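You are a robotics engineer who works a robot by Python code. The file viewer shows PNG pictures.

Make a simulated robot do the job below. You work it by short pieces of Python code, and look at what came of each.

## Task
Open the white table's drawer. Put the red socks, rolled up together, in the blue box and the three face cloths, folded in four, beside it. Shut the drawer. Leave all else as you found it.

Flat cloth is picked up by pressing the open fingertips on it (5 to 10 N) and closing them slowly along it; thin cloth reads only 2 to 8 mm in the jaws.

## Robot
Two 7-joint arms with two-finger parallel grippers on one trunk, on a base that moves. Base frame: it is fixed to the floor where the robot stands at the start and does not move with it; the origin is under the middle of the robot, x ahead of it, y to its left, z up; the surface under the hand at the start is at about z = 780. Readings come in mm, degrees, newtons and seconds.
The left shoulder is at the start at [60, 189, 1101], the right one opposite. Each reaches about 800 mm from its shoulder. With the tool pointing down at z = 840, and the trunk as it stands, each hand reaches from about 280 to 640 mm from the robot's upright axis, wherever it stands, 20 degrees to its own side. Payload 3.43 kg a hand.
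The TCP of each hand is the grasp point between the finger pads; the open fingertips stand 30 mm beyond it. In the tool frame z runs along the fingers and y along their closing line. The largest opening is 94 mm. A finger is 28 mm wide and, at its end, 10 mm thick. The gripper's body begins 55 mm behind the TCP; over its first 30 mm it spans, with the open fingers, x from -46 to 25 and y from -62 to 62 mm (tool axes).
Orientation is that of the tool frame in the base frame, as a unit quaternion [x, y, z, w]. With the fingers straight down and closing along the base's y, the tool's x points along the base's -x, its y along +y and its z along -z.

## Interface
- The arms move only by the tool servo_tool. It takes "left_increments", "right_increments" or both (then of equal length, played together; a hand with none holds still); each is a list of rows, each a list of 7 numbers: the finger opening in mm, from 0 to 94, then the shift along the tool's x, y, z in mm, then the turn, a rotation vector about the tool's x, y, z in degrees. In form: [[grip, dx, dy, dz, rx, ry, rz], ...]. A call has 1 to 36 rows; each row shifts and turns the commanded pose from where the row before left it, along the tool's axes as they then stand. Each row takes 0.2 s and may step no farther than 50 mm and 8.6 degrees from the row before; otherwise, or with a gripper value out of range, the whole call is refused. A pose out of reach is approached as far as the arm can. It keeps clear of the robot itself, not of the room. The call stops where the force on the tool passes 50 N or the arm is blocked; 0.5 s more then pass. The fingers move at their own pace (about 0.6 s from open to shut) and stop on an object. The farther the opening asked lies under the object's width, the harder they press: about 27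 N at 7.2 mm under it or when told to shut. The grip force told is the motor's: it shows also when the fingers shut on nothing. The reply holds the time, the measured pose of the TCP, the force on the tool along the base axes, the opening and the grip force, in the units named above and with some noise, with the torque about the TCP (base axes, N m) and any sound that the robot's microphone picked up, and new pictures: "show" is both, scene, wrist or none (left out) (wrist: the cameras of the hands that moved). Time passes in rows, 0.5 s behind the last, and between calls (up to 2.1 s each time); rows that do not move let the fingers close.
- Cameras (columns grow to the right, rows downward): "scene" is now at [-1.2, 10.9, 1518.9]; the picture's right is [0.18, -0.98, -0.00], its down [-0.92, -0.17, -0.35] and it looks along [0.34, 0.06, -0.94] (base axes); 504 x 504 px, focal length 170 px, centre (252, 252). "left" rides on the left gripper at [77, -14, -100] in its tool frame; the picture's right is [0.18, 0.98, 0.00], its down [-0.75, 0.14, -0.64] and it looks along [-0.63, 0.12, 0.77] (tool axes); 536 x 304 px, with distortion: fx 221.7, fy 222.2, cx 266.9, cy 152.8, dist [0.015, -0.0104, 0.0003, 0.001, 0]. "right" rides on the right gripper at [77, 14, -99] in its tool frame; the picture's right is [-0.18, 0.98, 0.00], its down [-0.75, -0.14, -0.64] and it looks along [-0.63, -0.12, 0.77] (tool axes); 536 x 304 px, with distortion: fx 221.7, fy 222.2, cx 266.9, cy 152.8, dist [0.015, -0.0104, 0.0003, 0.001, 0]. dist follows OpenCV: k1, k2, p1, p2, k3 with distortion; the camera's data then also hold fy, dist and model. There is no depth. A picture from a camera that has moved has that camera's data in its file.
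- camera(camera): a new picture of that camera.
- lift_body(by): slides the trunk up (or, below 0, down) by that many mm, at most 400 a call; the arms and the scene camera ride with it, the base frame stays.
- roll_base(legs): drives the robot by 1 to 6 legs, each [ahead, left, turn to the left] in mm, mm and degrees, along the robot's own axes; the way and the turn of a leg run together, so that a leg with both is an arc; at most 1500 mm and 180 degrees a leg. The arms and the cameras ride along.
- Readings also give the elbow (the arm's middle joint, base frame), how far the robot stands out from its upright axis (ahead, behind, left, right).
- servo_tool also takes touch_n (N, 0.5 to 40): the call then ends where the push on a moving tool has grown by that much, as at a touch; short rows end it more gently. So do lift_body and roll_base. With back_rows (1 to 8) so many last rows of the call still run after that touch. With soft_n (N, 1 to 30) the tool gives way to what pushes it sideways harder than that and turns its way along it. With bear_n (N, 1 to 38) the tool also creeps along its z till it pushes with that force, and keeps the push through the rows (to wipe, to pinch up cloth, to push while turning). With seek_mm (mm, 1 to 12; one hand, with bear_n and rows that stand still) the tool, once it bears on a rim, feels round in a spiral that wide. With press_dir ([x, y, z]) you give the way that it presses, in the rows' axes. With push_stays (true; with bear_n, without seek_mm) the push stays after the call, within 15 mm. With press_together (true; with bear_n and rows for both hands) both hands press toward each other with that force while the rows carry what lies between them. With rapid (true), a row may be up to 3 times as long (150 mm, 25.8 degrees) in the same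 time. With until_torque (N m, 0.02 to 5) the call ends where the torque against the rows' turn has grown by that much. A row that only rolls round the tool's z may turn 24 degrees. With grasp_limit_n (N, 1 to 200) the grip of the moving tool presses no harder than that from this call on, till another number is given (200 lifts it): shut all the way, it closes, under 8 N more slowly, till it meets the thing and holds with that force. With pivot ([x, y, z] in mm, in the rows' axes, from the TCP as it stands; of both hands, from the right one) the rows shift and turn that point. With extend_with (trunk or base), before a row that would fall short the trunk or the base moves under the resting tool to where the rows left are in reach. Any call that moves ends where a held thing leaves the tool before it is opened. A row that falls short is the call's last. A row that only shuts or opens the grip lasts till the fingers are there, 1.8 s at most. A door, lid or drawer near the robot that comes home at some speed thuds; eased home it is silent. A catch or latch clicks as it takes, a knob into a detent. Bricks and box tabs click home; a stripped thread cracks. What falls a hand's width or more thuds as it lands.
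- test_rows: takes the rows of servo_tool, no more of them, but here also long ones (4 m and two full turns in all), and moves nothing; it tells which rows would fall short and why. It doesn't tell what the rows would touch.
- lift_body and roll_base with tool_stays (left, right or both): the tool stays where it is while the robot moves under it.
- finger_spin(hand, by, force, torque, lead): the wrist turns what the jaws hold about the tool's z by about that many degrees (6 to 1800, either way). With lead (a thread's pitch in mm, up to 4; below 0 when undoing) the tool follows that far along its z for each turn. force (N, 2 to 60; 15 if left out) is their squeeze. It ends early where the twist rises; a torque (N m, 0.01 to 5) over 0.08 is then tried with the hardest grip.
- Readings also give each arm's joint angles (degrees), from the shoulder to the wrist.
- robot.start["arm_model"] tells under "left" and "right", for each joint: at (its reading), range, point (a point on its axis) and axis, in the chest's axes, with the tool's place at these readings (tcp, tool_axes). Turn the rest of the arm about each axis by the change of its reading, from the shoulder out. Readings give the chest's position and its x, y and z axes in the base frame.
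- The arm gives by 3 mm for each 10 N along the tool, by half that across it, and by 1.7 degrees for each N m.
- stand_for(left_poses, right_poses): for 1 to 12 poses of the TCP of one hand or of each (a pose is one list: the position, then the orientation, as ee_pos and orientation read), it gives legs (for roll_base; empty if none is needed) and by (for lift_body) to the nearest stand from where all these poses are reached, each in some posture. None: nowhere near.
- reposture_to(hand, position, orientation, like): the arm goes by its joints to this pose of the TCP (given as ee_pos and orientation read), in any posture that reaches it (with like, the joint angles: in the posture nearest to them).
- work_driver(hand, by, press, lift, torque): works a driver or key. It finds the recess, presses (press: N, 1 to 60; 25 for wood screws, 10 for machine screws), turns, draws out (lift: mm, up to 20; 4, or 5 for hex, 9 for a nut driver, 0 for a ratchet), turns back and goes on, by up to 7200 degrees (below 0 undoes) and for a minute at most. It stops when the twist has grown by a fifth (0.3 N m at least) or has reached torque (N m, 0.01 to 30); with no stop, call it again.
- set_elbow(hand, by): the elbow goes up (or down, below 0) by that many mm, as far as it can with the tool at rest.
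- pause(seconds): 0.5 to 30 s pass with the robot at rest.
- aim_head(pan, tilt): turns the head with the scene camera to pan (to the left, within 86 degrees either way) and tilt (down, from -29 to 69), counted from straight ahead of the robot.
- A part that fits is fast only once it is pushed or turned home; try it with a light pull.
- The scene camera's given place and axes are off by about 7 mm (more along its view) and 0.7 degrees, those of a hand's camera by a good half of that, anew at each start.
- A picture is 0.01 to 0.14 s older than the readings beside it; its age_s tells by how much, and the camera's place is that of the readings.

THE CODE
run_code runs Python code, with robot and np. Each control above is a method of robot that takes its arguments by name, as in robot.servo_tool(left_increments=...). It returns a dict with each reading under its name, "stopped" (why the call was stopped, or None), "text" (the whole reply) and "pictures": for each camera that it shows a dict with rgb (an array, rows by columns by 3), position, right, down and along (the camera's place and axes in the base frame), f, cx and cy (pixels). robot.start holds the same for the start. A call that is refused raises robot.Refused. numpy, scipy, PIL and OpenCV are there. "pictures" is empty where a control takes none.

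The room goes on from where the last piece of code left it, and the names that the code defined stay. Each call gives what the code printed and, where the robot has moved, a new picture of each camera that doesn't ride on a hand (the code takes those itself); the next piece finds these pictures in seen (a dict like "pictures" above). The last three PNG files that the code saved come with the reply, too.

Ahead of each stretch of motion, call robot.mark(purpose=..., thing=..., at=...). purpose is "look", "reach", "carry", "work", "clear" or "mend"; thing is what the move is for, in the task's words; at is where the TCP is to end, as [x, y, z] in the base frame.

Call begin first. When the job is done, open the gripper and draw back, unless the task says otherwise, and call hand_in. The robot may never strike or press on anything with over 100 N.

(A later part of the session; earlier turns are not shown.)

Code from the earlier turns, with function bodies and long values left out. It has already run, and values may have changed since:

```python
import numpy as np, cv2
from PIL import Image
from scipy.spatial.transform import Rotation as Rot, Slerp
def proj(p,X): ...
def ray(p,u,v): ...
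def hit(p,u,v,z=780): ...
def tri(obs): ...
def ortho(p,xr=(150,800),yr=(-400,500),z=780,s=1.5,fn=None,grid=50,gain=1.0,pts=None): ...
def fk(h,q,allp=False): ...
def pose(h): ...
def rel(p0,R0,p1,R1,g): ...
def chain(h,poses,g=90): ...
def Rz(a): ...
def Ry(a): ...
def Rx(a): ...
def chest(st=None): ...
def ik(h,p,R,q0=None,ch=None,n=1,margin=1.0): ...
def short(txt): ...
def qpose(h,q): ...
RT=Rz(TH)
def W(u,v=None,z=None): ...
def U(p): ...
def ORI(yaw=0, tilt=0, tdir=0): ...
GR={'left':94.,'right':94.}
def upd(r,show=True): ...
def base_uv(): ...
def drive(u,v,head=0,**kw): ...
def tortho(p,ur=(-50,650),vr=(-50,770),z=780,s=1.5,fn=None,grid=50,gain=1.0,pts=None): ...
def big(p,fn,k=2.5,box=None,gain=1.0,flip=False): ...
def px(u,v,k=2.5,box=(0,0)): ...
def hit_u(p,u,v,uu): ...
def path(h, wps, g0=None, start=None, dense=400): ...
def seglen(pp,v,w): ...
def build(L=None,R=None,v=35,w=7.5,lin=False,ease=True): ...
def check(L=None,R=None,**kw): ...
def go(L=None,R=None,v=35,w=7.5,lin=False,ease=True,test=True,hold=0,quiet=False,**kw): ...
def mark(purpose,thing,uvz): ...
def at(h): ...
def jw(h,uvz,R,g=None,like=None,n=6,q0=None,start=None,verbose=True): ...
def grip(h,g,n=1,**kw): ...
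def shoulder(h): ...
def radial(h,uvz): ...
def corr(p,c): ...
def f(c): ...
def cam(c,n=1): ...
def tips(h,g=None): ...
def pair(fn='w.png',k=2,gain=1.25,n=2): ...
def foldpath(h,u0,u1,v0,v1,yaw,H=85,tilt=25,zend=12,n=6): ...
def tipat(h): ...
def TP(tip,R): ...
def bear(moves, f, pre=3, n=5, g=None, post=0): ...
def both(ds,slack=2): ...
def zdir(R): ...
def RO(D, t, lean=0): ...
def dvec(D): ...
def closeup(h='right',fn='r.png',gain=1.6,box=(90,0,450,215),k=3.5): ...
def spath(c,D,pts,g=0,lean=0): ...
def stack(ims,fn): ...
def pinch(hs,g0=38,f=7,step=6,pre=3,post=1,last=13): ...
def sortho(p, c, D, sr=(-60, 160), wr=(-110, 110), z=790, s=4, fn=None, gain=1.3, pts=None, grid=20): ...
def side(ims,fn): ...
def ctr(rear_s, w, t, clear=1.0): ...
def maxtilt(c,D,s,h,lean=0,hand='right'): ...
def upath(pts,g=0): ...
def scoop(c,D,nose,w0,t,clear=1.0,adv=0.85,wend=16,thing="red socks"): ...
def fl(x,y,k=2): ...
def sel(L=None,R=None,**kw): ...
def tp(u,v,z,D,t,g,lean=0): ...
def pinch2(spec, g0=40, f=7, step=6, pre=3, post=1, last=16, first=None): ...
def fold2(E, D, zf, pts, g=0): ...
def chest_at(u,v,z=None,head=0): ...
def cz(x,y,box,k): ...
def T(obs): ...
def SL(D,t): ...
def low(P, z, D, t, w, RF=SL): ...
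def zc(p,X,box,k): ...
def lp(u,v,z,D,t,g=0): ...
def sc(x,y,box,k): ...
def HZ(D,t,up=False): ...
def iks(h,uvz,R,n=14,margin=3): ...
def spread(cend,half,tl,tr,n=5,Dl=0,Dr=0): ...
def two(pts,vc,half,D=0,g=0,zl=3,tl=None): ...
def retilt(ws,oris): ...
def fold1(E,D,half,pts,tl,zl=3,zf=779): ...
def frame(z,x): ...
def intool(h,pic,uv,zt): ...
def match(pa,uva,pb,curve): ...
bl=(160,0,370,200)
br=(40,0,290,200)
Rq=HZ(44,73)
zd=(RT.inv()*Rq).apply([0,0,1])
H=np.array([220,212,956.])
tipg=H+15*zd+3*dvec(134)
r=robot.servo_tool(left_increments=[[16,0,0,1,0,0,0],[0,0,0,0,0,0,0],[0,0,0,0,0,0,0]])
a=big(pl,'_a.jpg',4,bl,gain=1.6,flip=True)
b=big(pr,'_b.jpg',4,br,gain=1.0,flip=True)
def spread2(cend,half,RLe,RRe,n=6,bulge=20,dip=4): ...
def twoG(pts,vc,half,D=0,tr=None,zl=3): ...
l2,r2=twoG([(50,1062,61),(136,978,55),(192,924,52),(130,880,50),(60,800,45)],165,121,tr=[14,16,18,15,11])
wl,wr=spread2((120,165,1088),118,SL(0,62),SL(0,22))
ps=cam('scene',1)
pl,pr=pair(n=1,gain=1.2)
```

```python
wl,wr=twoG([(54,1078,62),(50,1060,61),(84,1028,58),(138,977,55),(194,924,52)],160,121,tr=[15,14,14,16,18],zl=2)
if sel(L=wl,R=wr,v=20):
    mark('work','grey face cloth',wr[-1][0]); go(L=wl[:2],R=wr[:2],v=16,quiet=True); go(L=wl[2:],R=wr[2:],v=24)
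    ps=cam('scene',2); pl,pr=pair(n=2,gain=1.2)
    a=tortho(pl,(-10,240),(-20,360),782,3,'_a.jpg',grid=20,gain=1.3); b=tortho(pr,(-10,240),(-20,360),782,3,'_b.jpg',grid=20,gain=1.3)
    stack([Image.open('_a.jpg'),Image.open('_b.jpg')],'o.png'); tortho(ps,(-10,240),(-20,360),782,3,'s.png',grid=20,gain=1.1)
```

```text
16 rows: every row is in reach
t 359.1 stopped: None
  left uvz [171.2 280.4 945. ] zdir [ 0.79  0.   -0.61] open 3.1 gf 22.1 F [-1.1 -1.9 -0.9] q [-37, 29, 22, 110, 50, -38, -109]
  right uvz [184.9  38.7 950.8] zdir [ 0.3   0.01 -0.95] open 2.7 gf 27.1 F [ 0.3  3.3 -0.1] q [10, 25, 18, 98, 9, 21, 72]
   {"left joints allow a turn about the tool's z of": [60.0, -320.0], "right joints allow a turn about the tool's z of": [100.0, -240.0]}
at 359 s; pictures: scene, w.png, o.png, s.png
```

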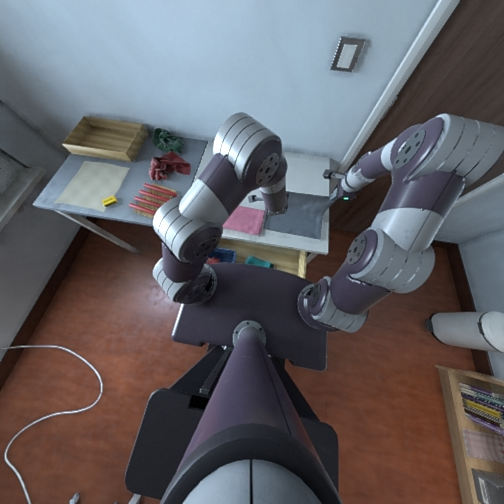

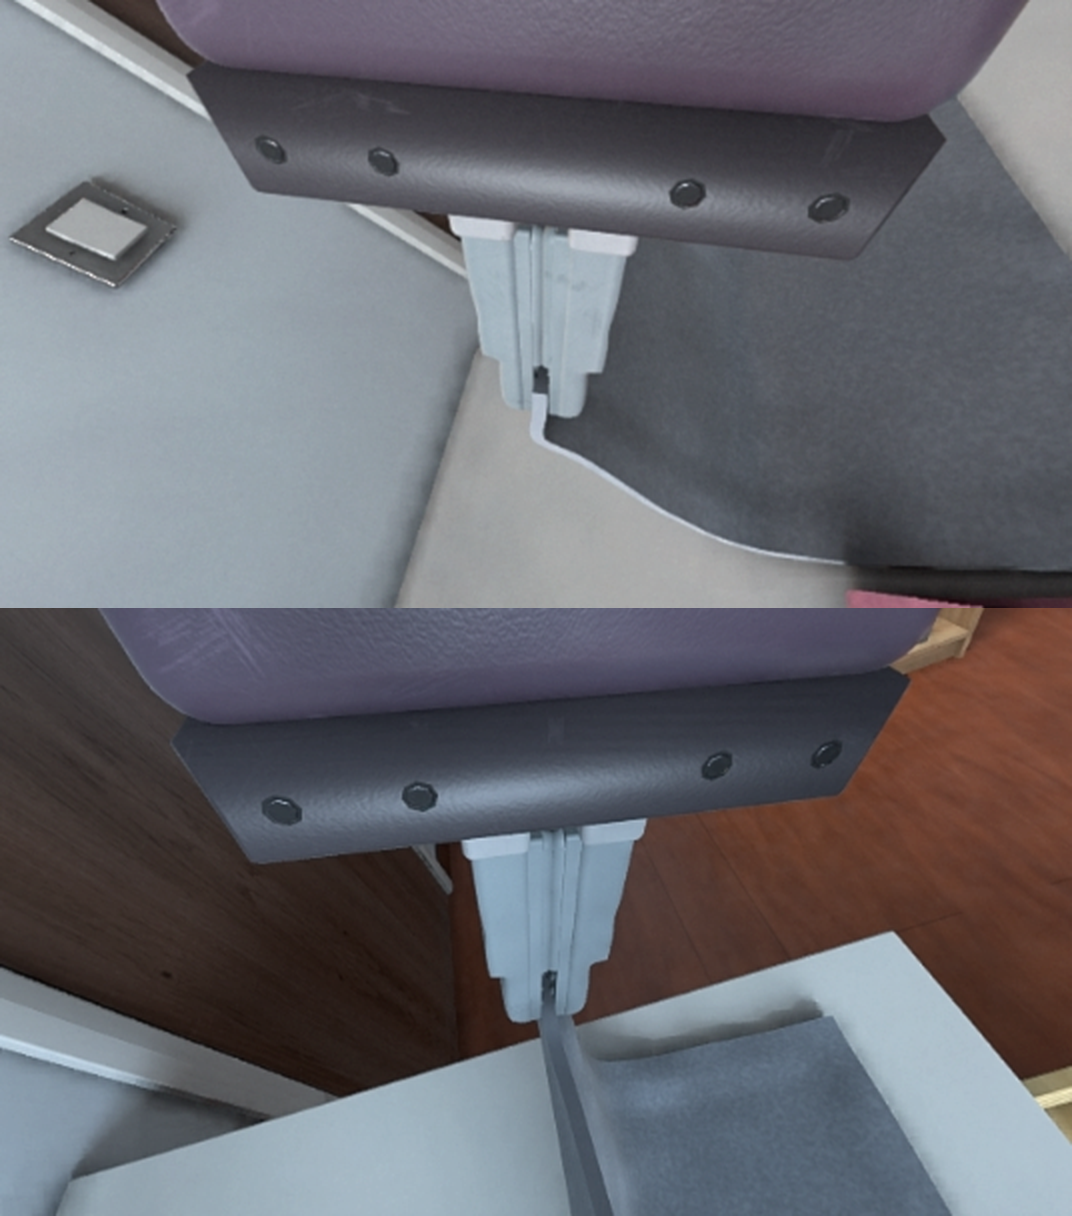

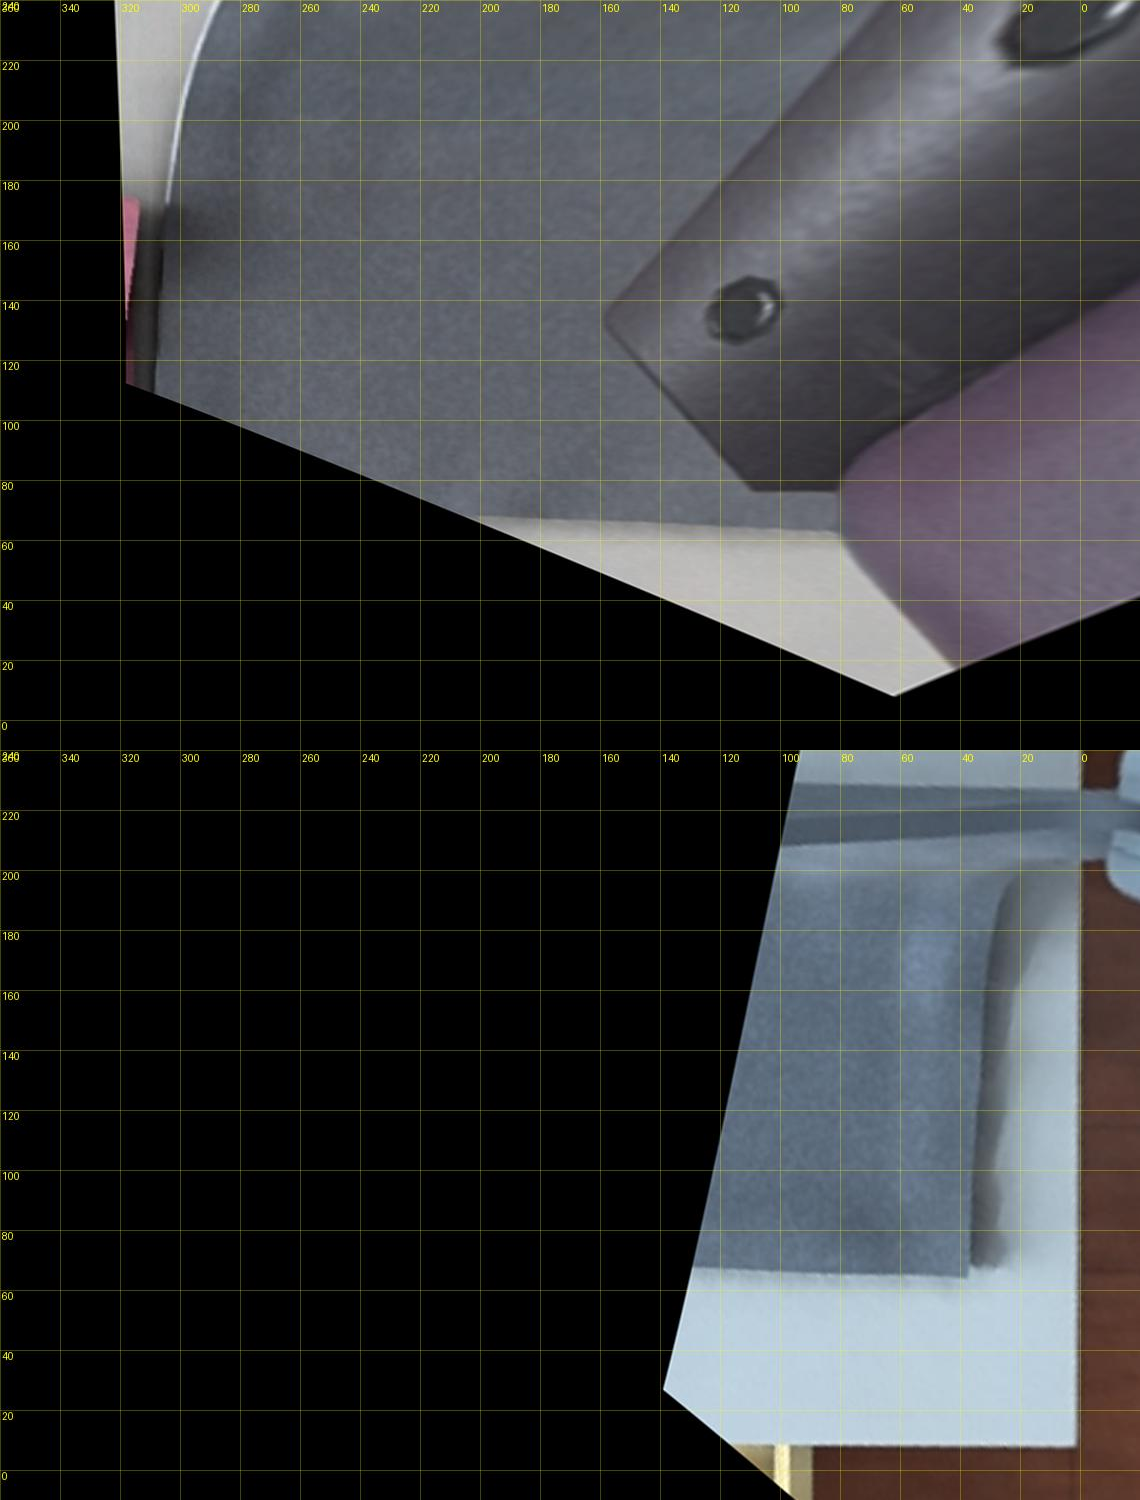

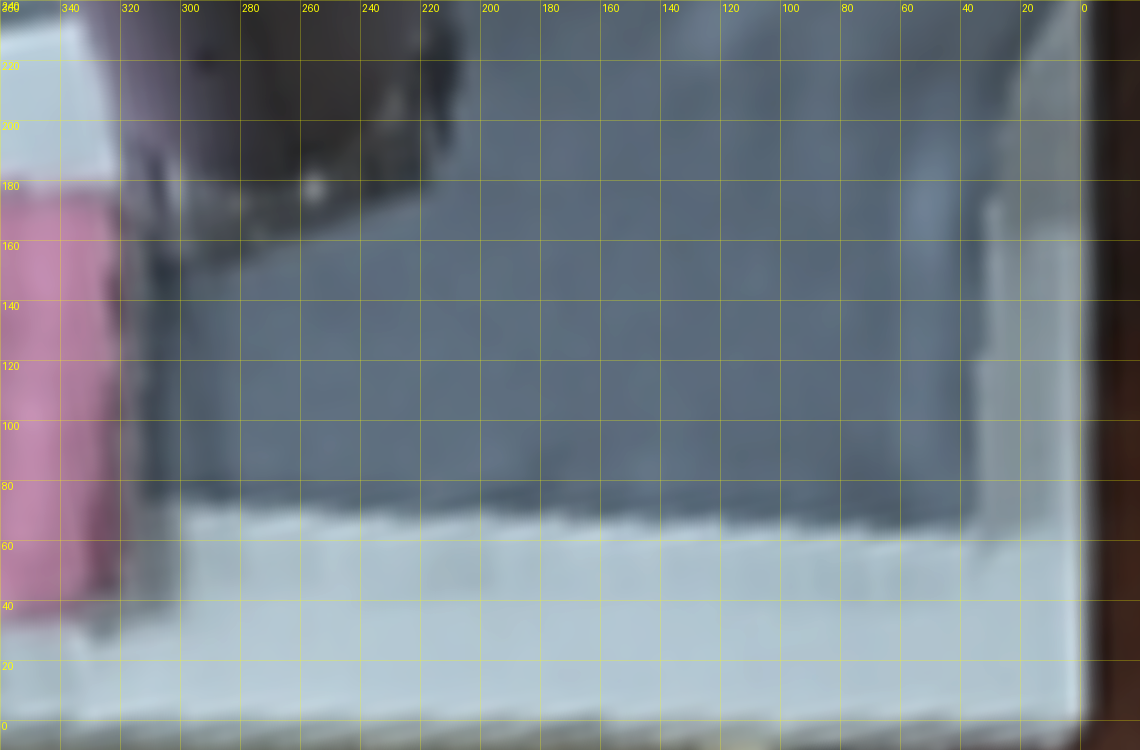

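```python
def fold1G(E,D,half,pts,tr,zl=3,zf=779):
    P=[np.array(E,float)+dvec(D)[:2]*q[0] for q in pts]
    return twoG([(p[0],zf+q[1],q[2],q[3] if len(q)>3 else 0) for p,q in zip(P,pts)],[p[1] for p in P],half,D=D,tr=tr,zl=zl)
E=(68,168); D=-2.0
wl,wr=fold1G(E,D,119,[(112,120,51),(76,96,50),(34,57,47),(14,27,45),(9,14,45)],[17,15,12,11,11])
if sel(L=wl,R=wr,v=20):
    mark('work','grey face cloth',wr[-1][0]); go(L=wl,R=wr,v=20)
    ps=cam('scene',2); big(ps,'s.png',7,(230,160,350,260),gain=1.1); pl,pr=pair(n=2,gain=1.3)
```

```text
10 rows: every row is in reach
t 361.8 stopped: None
  left uvz [ 59.1 287.9 817.3] zdir [ 0.71 -0.03 -0.7 ] open 3.1 gf 22.0 F [-1.3 -0.6  0. ] q [-47, 38, 38, 111, 41, -50, -83]
  right uvz [ 67.7  48.8 822.7] zdir [ 0.2  -0.01 -0.98] open 2.7 gf 27.1 F [0.6 0.7 1.5] q [10, 15, 54, 97, 29, 3, 53]
   {"left joints allow a turn about the tool's z of": [90.0, -280.0], "right joints allow a turn about the tool's z of": [250.0, -250.0]}
at 362 s; pictures: scene, s.png, w.png
```

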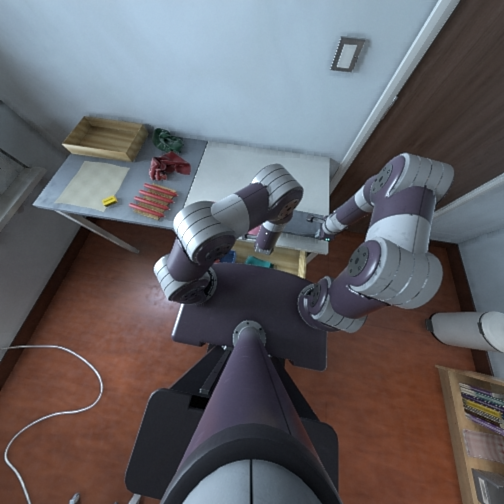

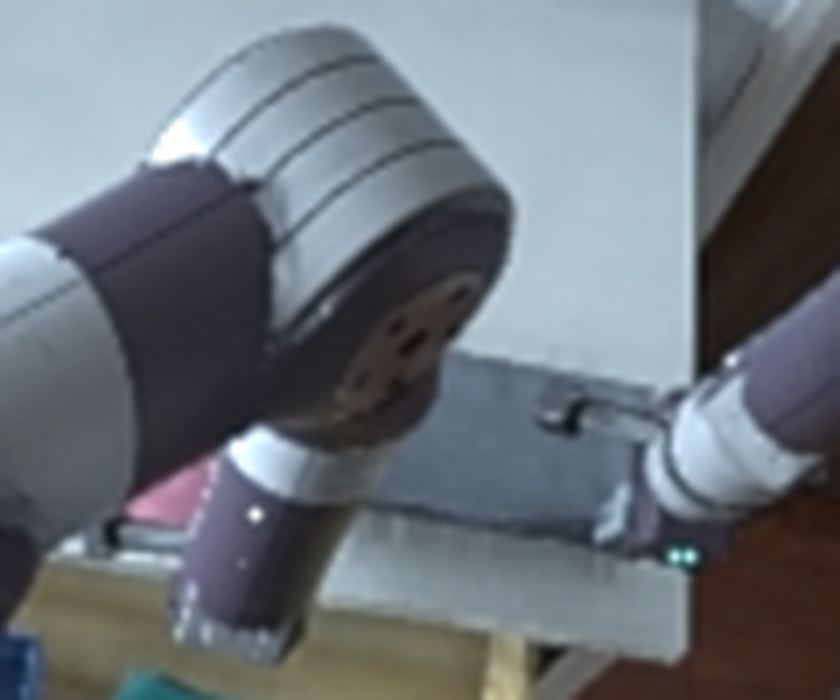

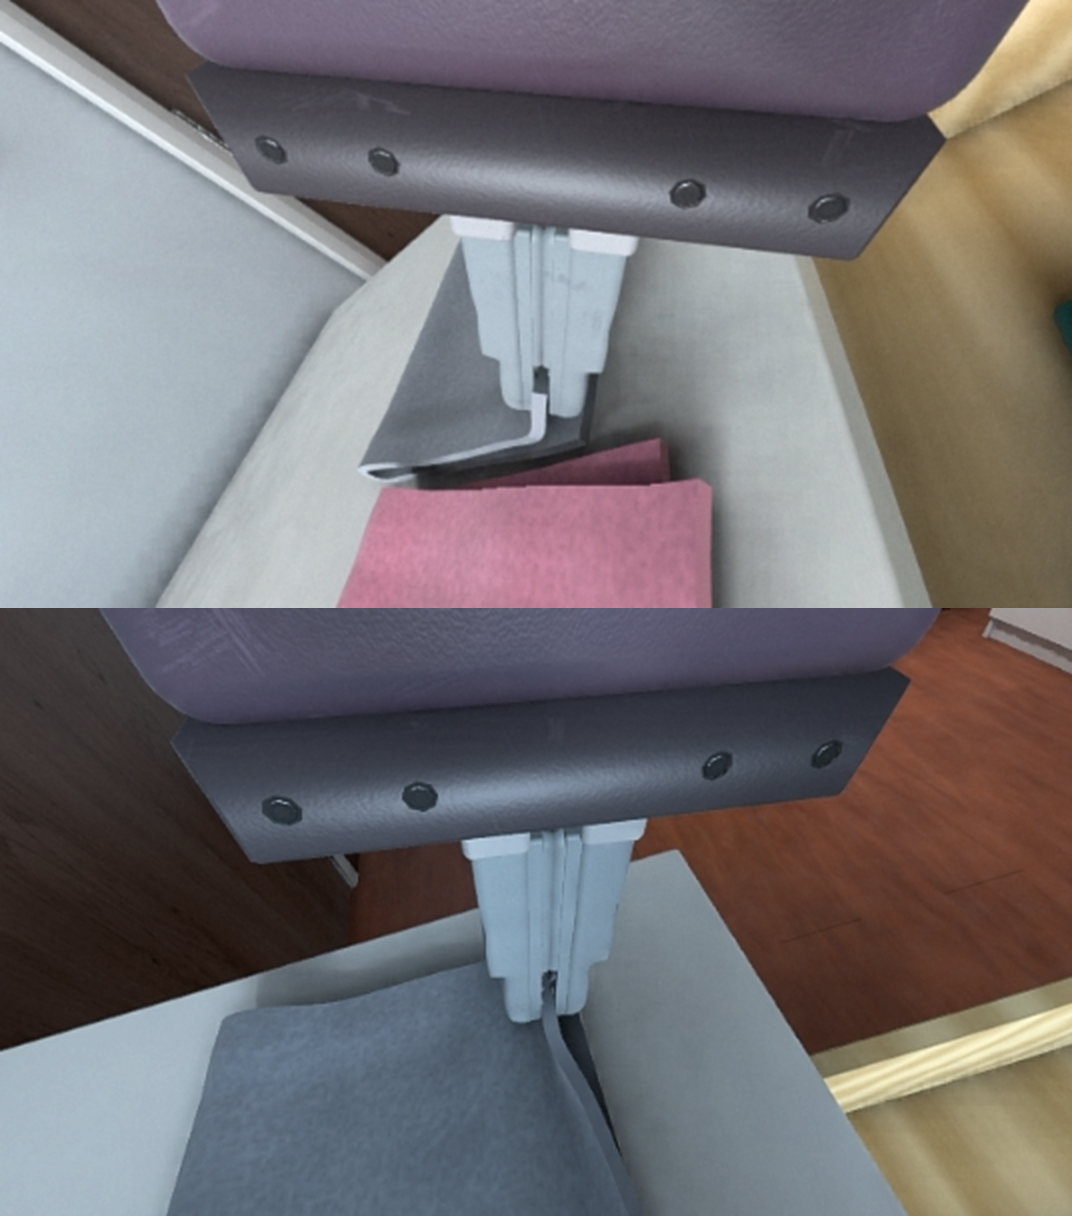

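```python
mark('clear','grey face cloth',(30,48,880))
def still(h,g,d):
    p,R=pose(h); s=R.inv().apply(RT.apply(np.array(d,float))); return [[g]+[float(c) for c in s]+[0,0,0],[g,0,0,0,0,0,0],[g,0,0,0,0,0,0]]
r=robot.servo_tool(left_increments=still('left',16,(0,0,3.5)),right_increments=still('right',30,(0,0,2))); upd(r); GR['left']=16; GR['right']=30
wl,wr=fold1G(E,D,119,[(-8,20,45,22),(-22,30,45,28),(-28,60,44,34),(-26,95,40,38)],[10,8,6,4])
wr=[(TP(np.r_[np.array(E)+dvec(D)[:2]*s-dvec(D+90)[:2]*119,779+h],SL(D,t)),SL(D,t),g) for s,h,t,g in((5,22,10,36),(0,36,8,40),(0,62,6,40),(5,95,3,40))]
go(L=wl,R=wr,v=16)
ps=cam('scene',2); big(ps,'s.png',7,(230,160,350,260),gain=1.1); pl,pr=pair(n=2,gain=1.3)
a=tortho(pl,(0,240),(0,400),783,3,'_a.jpg',grid=20,gain=1.3); b=tortho(pr,(0,240),(0,400),783,3,'_b.jpg',grid=20,gain=1.3)
stack([Image.open('_a.jpg'),Image.open('_b.jpg')],'o.png')
```

```text
t 363.0 stopped: None
  left uvz [ 59.4 287.9 820.7] zdir [ 0.71 -0.03 -0.7 ] open 16.0 gf 0.0 F [-1.2  0.7 -0.5] q [-47, 37, 38, 112, 41, -50, -84]
  right uvz [ 67.1  49.  824.6] zdir [ 0.2  -0.01 -0.98] open 29.9 gf 0.1 F [ 0.3 -0.2 -0.2] q [10, 15, 54, 97, 29, 3, 53]
   {"left joints allow a turn about the tool's z of": [90.0, -280.0], "right joints allow a turn about the tool's z of": [250.0, -250.0]}
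t 365.2 stopped: None
  left uvz [ 27.3 288.7 901. ] zdir [ 0.64 -0.03 -0.77] open 37.1 gf 0.0 F [-0.8  0.2 -0.5] q [-50, 20, 32, 125, 51, -38, -94]
  right uvz [ 67.5  48.7 904.8] zdir [ 0.05  0.   -1.  ] open 39.8 gf 0.2 F [ 0.9 -0.3 -0.2] q [10, 23, 18, 116, 2, 19, 80]
   {"left joints allow a turn about the tool's z of": [80.0, -300.0], "right joints allow a turn about the tool's z of": [90.0, -250.0]}
at 365 s; pictures: scene, s.png, w.png, o.png
```

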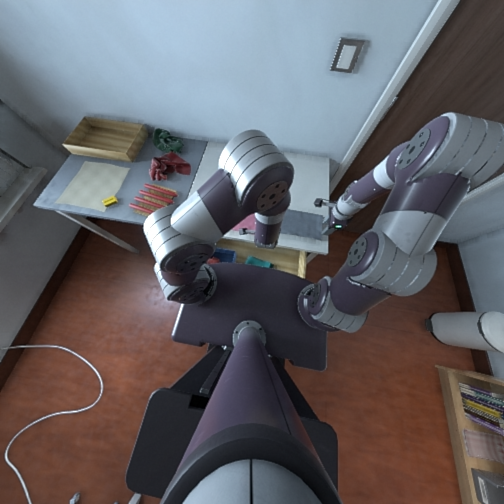

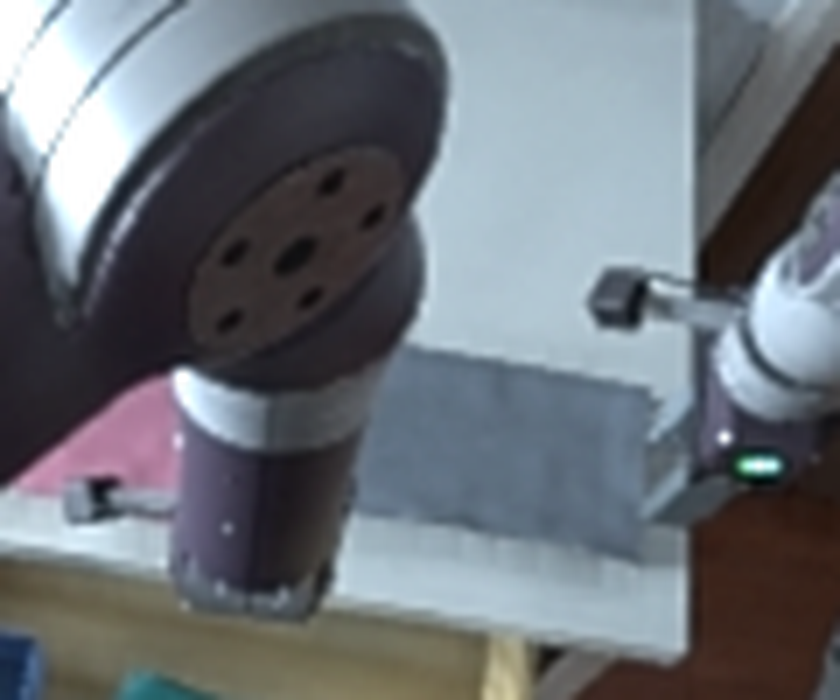

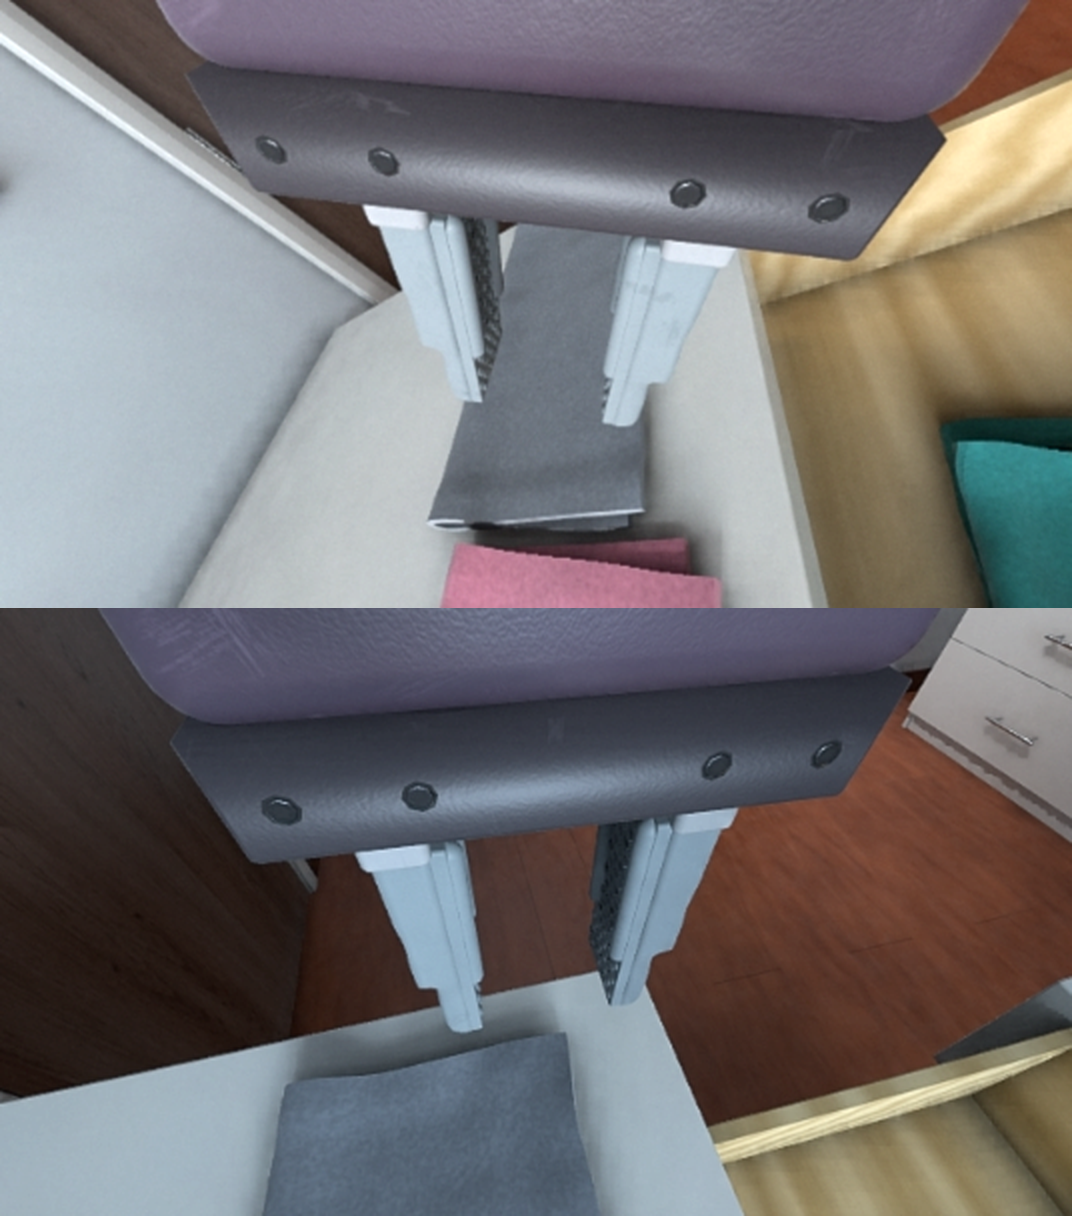

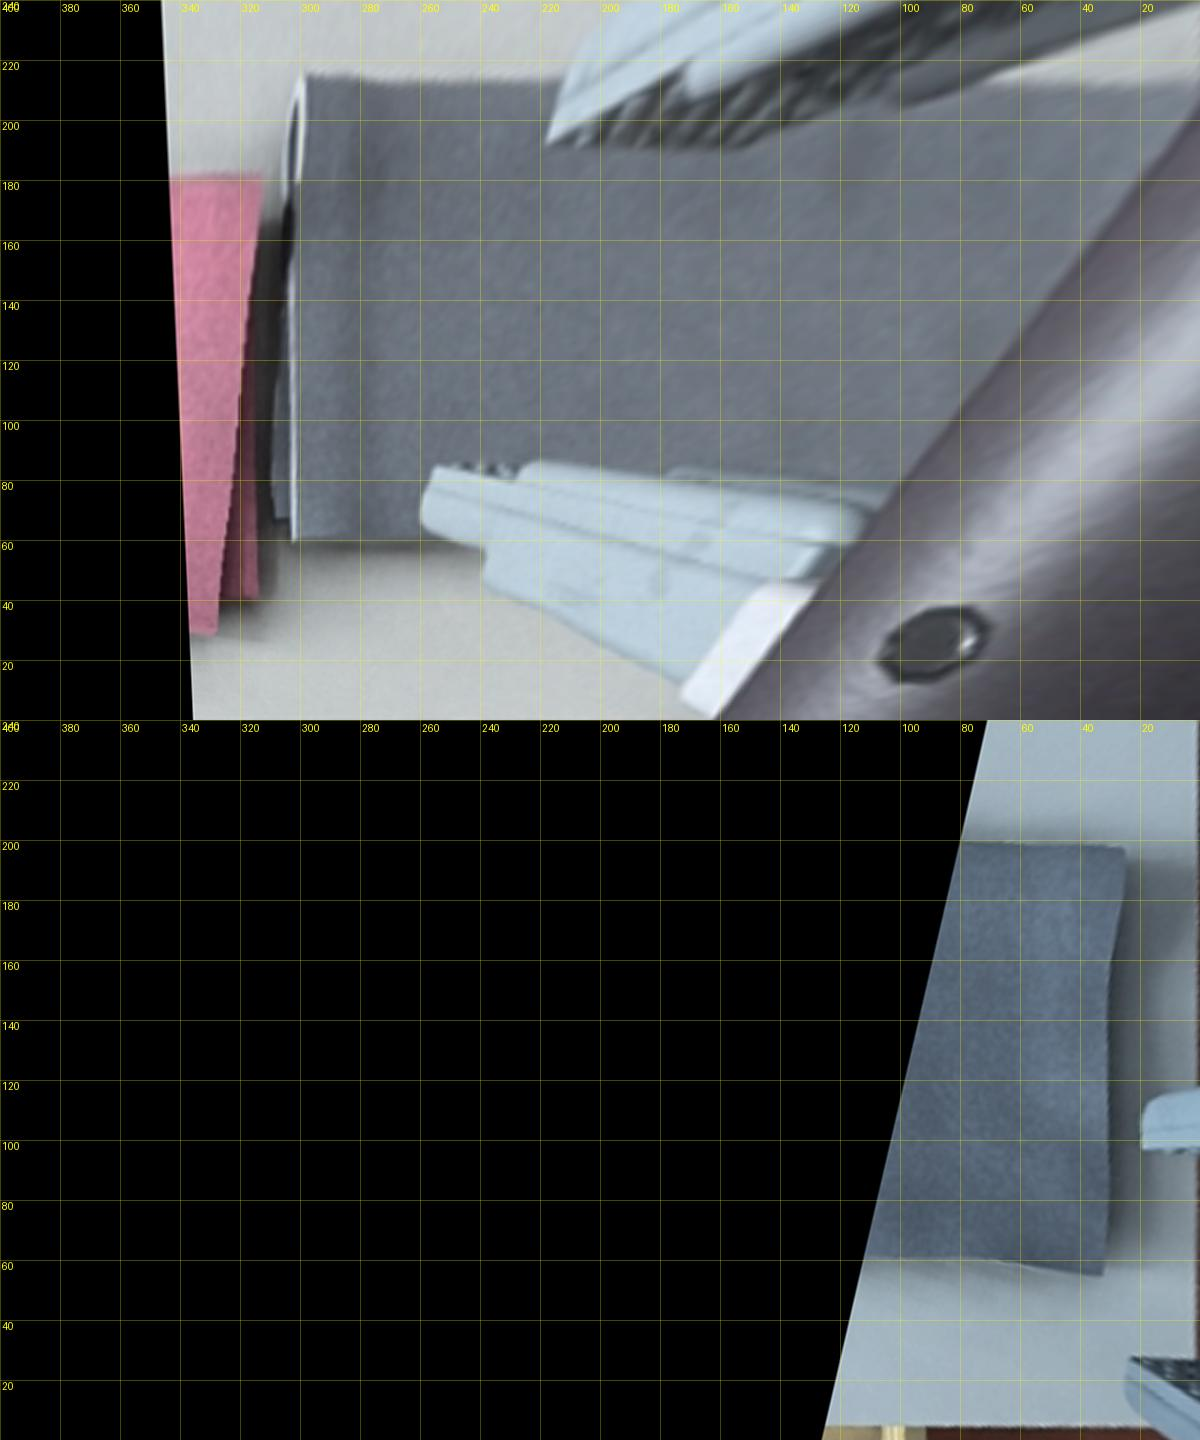

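```python
RLo=ORI(-92,16,-100); RRo=RO(-90,0)
wl=jw('left',(25,545,935),RLo,70,like=[10,20,20,110,20,28,-115],n=6)
wr=[(np.array([130,95,915.]),ORI(-55,2,0),40),(np.array([228,238,900.]),RRo,40)]
print([np.round(w[0]).astype(int).tolist() for w in wl])
if sel(L=wl,R=wr):
    mark('reach','pink face cloth',(101,336,900)); go(L=wl,R=wr,v=35,quiet=True)
    drive(-452,398,0)
    print(at('left'),at('right'))
    ps=cam('scene',2); pl,pr=pair(n=2,gain=1.3)
    tortho(pr,(0,220),(220,460),782,5,'o.png',grid=20,gain=1.3)
```

```text
left ik err 0.0 [21, 17, 22, 115, 23, 37, -133]
[[47, 321, 892], [60, 359, 889], [66, 401, 893], [63, 447, 902], [50, 496, 916], [25, 545, 935]]
14 rows: every row is in reach
t 371.1 stopped: None
  left uvz [-102.6  645.   934.5] zdir [-0.04 -0.27 -0.96] open 69.0 gf 0.1 F [ 0.2 -0.8 -0.2] q [21, 16, 22, 116, 23, 37, -133]
  right uvz [104.1 340.1 898.7] zdir [-0. -0. -1.] open 39.8 gf 0.1 F [ 0.2 -0.1  0.4] q [-15, 53, 5, 71, 0, 51, 15]
base [-4.502e+02  3.954e+02  1.000e-01] stands [610.0, 260.0, 380.0, 270.0] chest z 1100.9
[-102.59421199  645.00862604  934.5       ] [104.07194531 340.10269067 898.7       ]
at 371 s; pictures: scene, w.png, o.png
```

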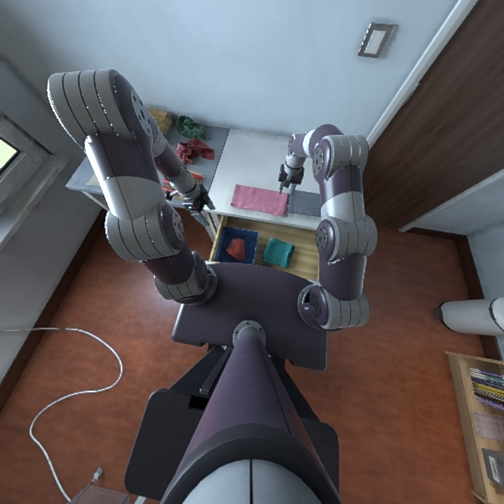

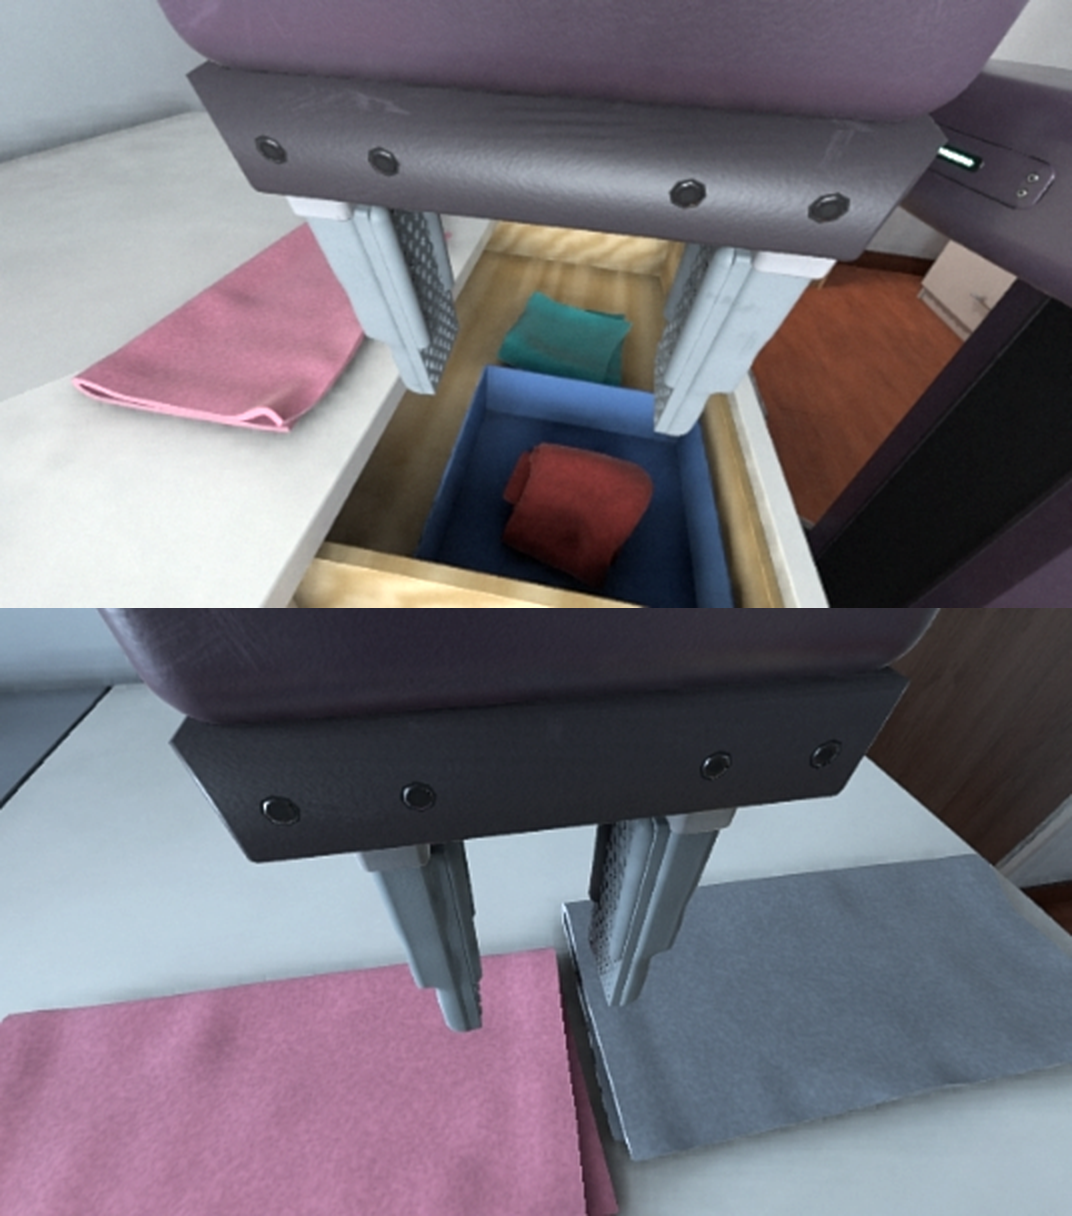

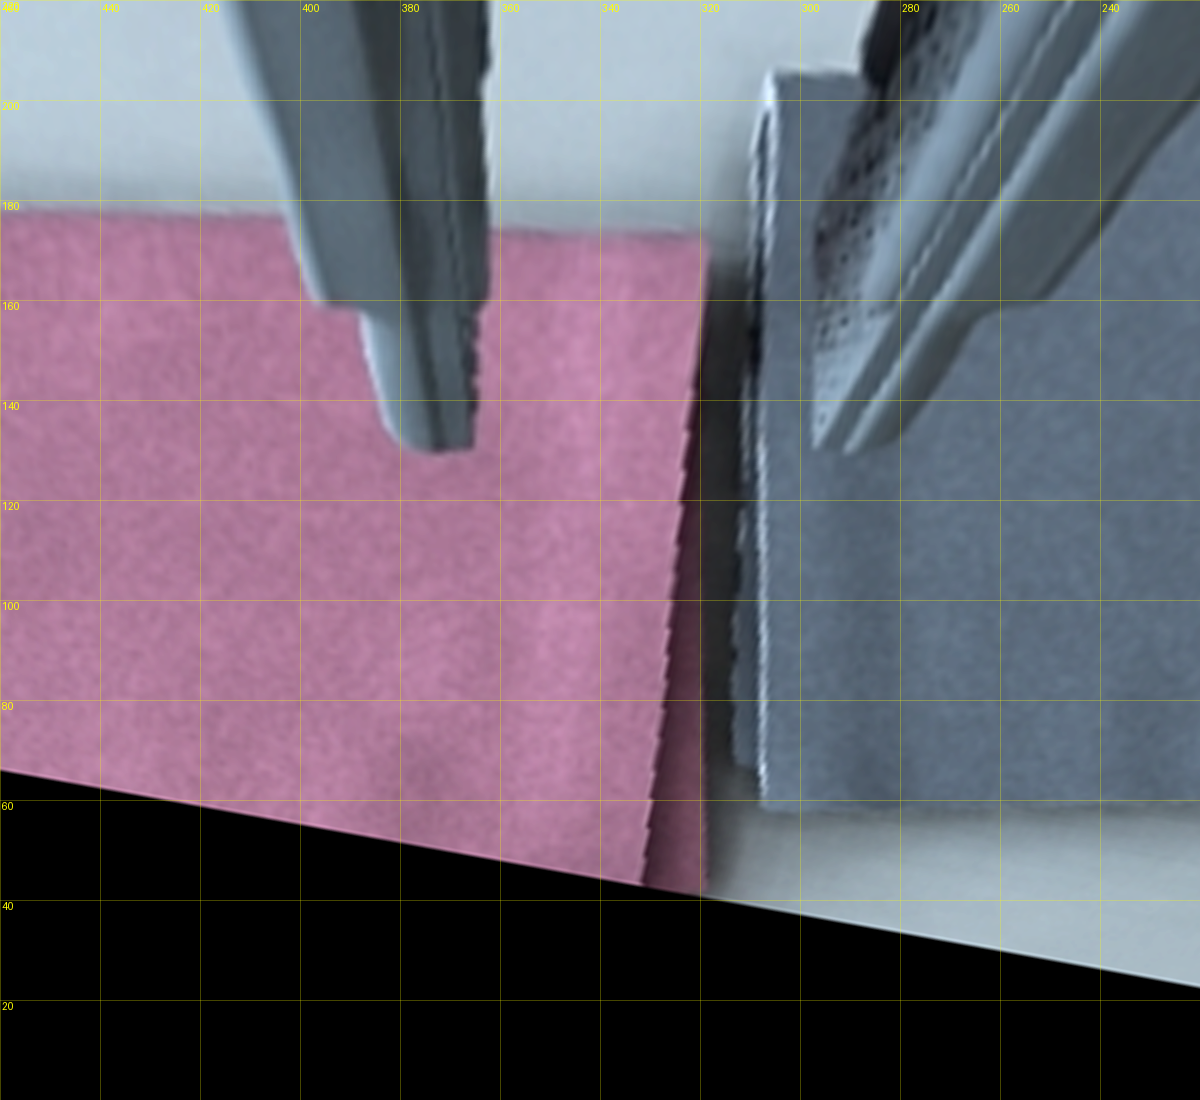

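```python
wr=[tp(104,342.5,810,-90,-2.5,40),tp(104,342.8,787,-90,-2.5,40)]
mark('reach','pink face cloth',wr[-1][0]); go(R=wr,v=20)
pr=closeup(box=(170,50,380,170),k=6,gain=1.4)
print(np.round(tips('right'),1))
```

```text
t 372.7 stopped: None
  left uvz [-102.9  645.   934.6] zdir [-0.04 -0.27 -0.96] open 69.0 gf 0.1 F [ 0.3 -0.7 -0.3] q [21, 16, 22, 116, 23, 37, -133]
  right uvz [103.9 342.1 817.4] zdir [-0.    0.05 -1.  ] open 39.8 gf 0.0 F [0.2 0.1 0.2] q [-14, 62, 8, 68, 4, 42, 12]
   {"right joints allow a turn about the tool's z of": [160.0, -180.0]}
[[117.8 323.6 786.5]
 [117.9 363.3 788.3]
 [ 89.8 323.7 786.6]
 [ 89.9 363.4 788.4]]
at 373 s; pictures: scene, r.png
```

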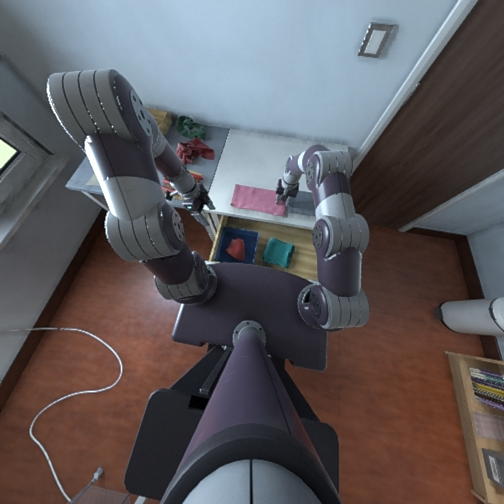

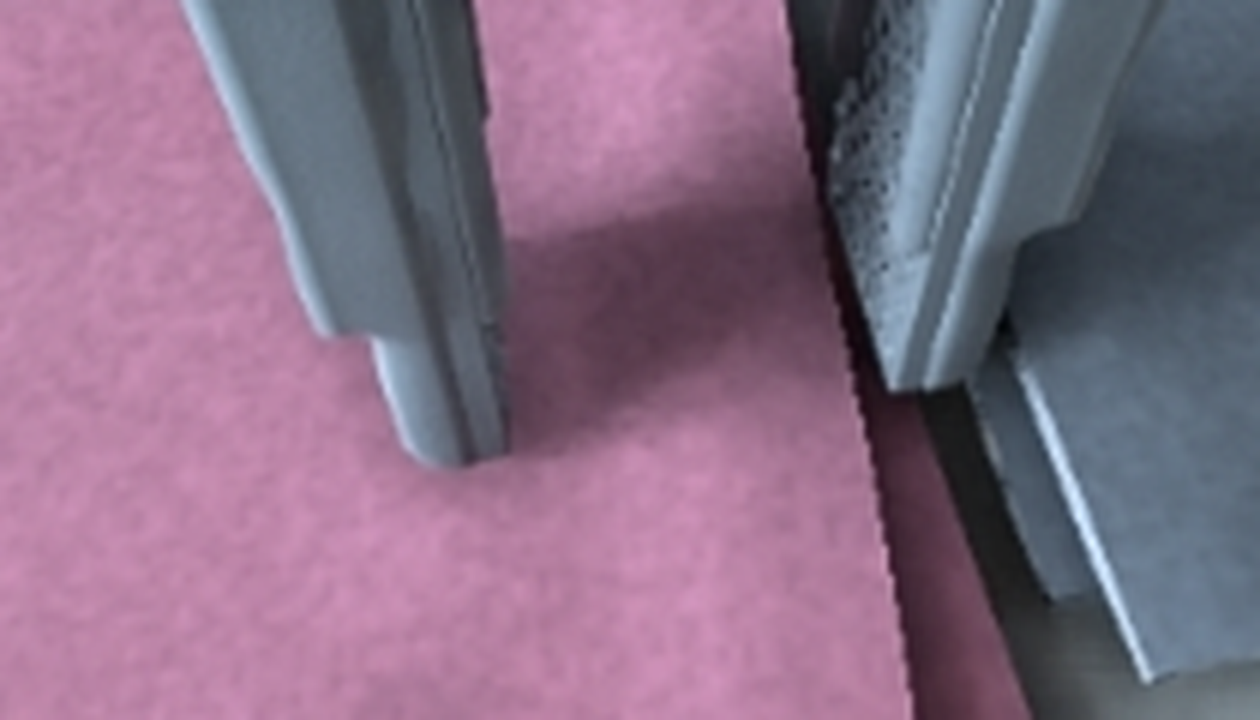

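```python
mark('reach','pink face cloth',(104,358,812))
pinch2({'right':1},first={'right':0.5},pre=4)
pr=closeup(box=(120,20,430,220),k=4,gain=1.3)
print(np.round(tips('right'),1))
```

```text
t 374.9 stopped: None
  left uvz [-102.9  644.8  934.6] zdir [-0.04 -0.27 -0.96] open 69.0 gf 0.0 F [ 0.2 -0.7 -0.3] q [21, 16, 22, 116, 23, 37, -133]
  right uvz [103.8 358.4 812.8] zdir [ 0.    0.05 -1.  ] open 7.1 gf 8.6 F [ 0.1 -2.7  6.2] q [-16, 63, 8, 66, 4, 42, 13]
   {"right joints allow a turn about the tool's z of": [160.0, -180.0]}
[[117.9 356.2 782.7]
 [117.9 363.3 783.1]
 [ 89.9 356.3 782.6]
 [ 89.9 363.4 782.9]]
at 375 s; pictures: scene, r.png
```

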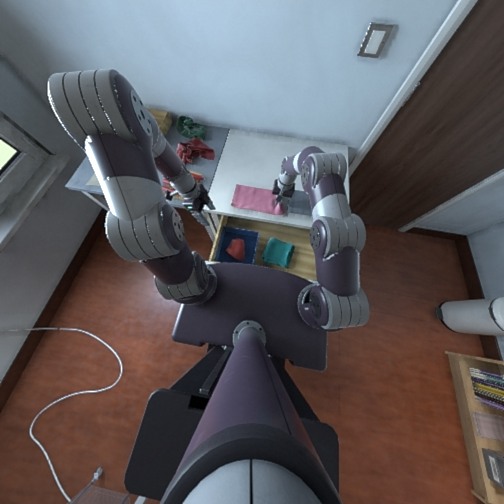

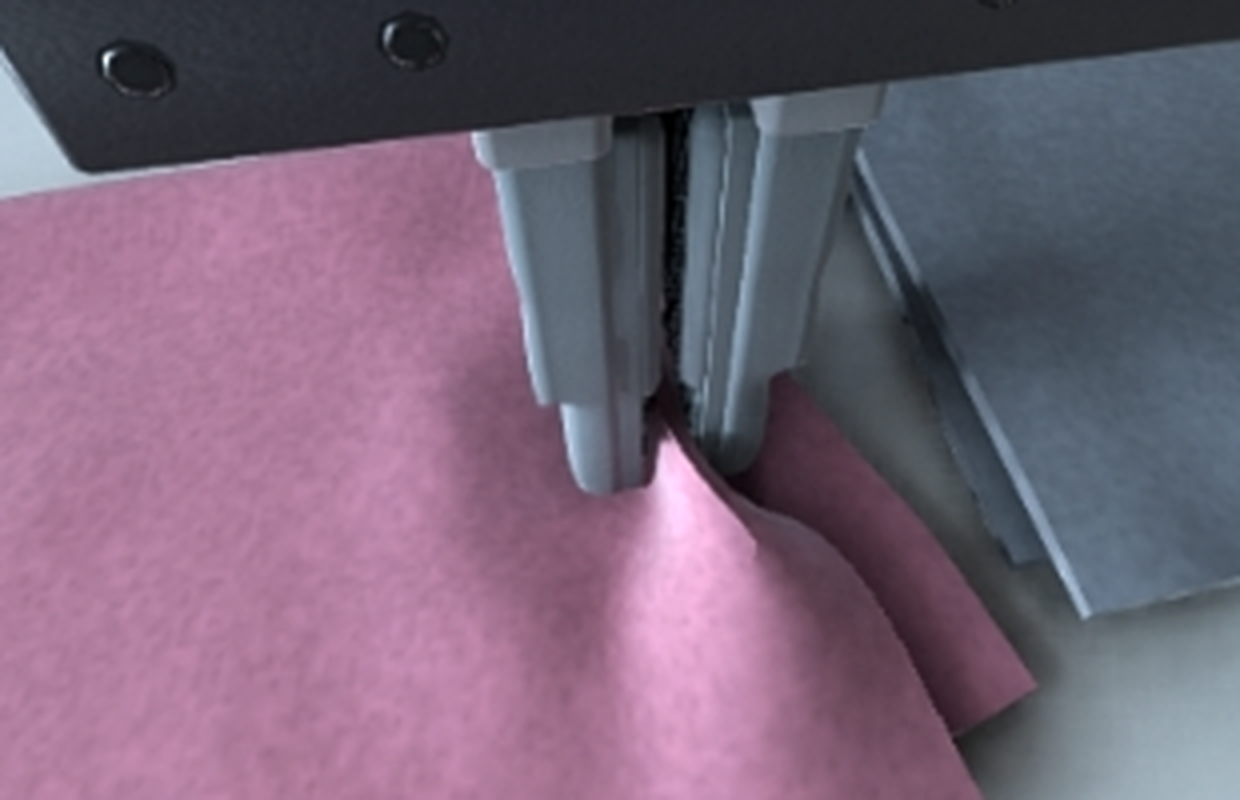

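```python
mark('mend','pink face cloth',(104,340,825))
wr=[tp(104,353,785,-90,-3,20),tp(104,343,788,-90,-5,42),tp(104,341,800,-90,-6,46)]
go(R=wr,v=6,lin=True,hold=1)
pr=closeup(box=(120,0,430,200),k=4,gain=1.3)
tortho(pr,(0,220),(260,460),783,5,'o.png',grid=20,gain=1.3)
pl=cam('left',2); big(pl,'l.png',4,(280,60,536,220),gain=1.1,flip=True)
```

```text
t 376.8 stopped: None
  left uvz [-102.8  645.   934.6] zdir [-0.04 -0.27 -0.96] open 69.0 gf 0.0 F [ 0.4 -0.5 -0.4] q [21, 16, 22, 116, 23, 37, -133]
  right uvz [104.6 338.2 826.9] zdir [-0.    0.1  -0.99] open 46.6 gf 0.0 F [0.1 0.1 0. ] q [-12, 60, 8, 69, 9, 42, 6]
   {"right joints allow a turn about the tool's z of": [160.0, -170.0]}
at 377 s; pictures: scene, r.png, o.png, l.png
```

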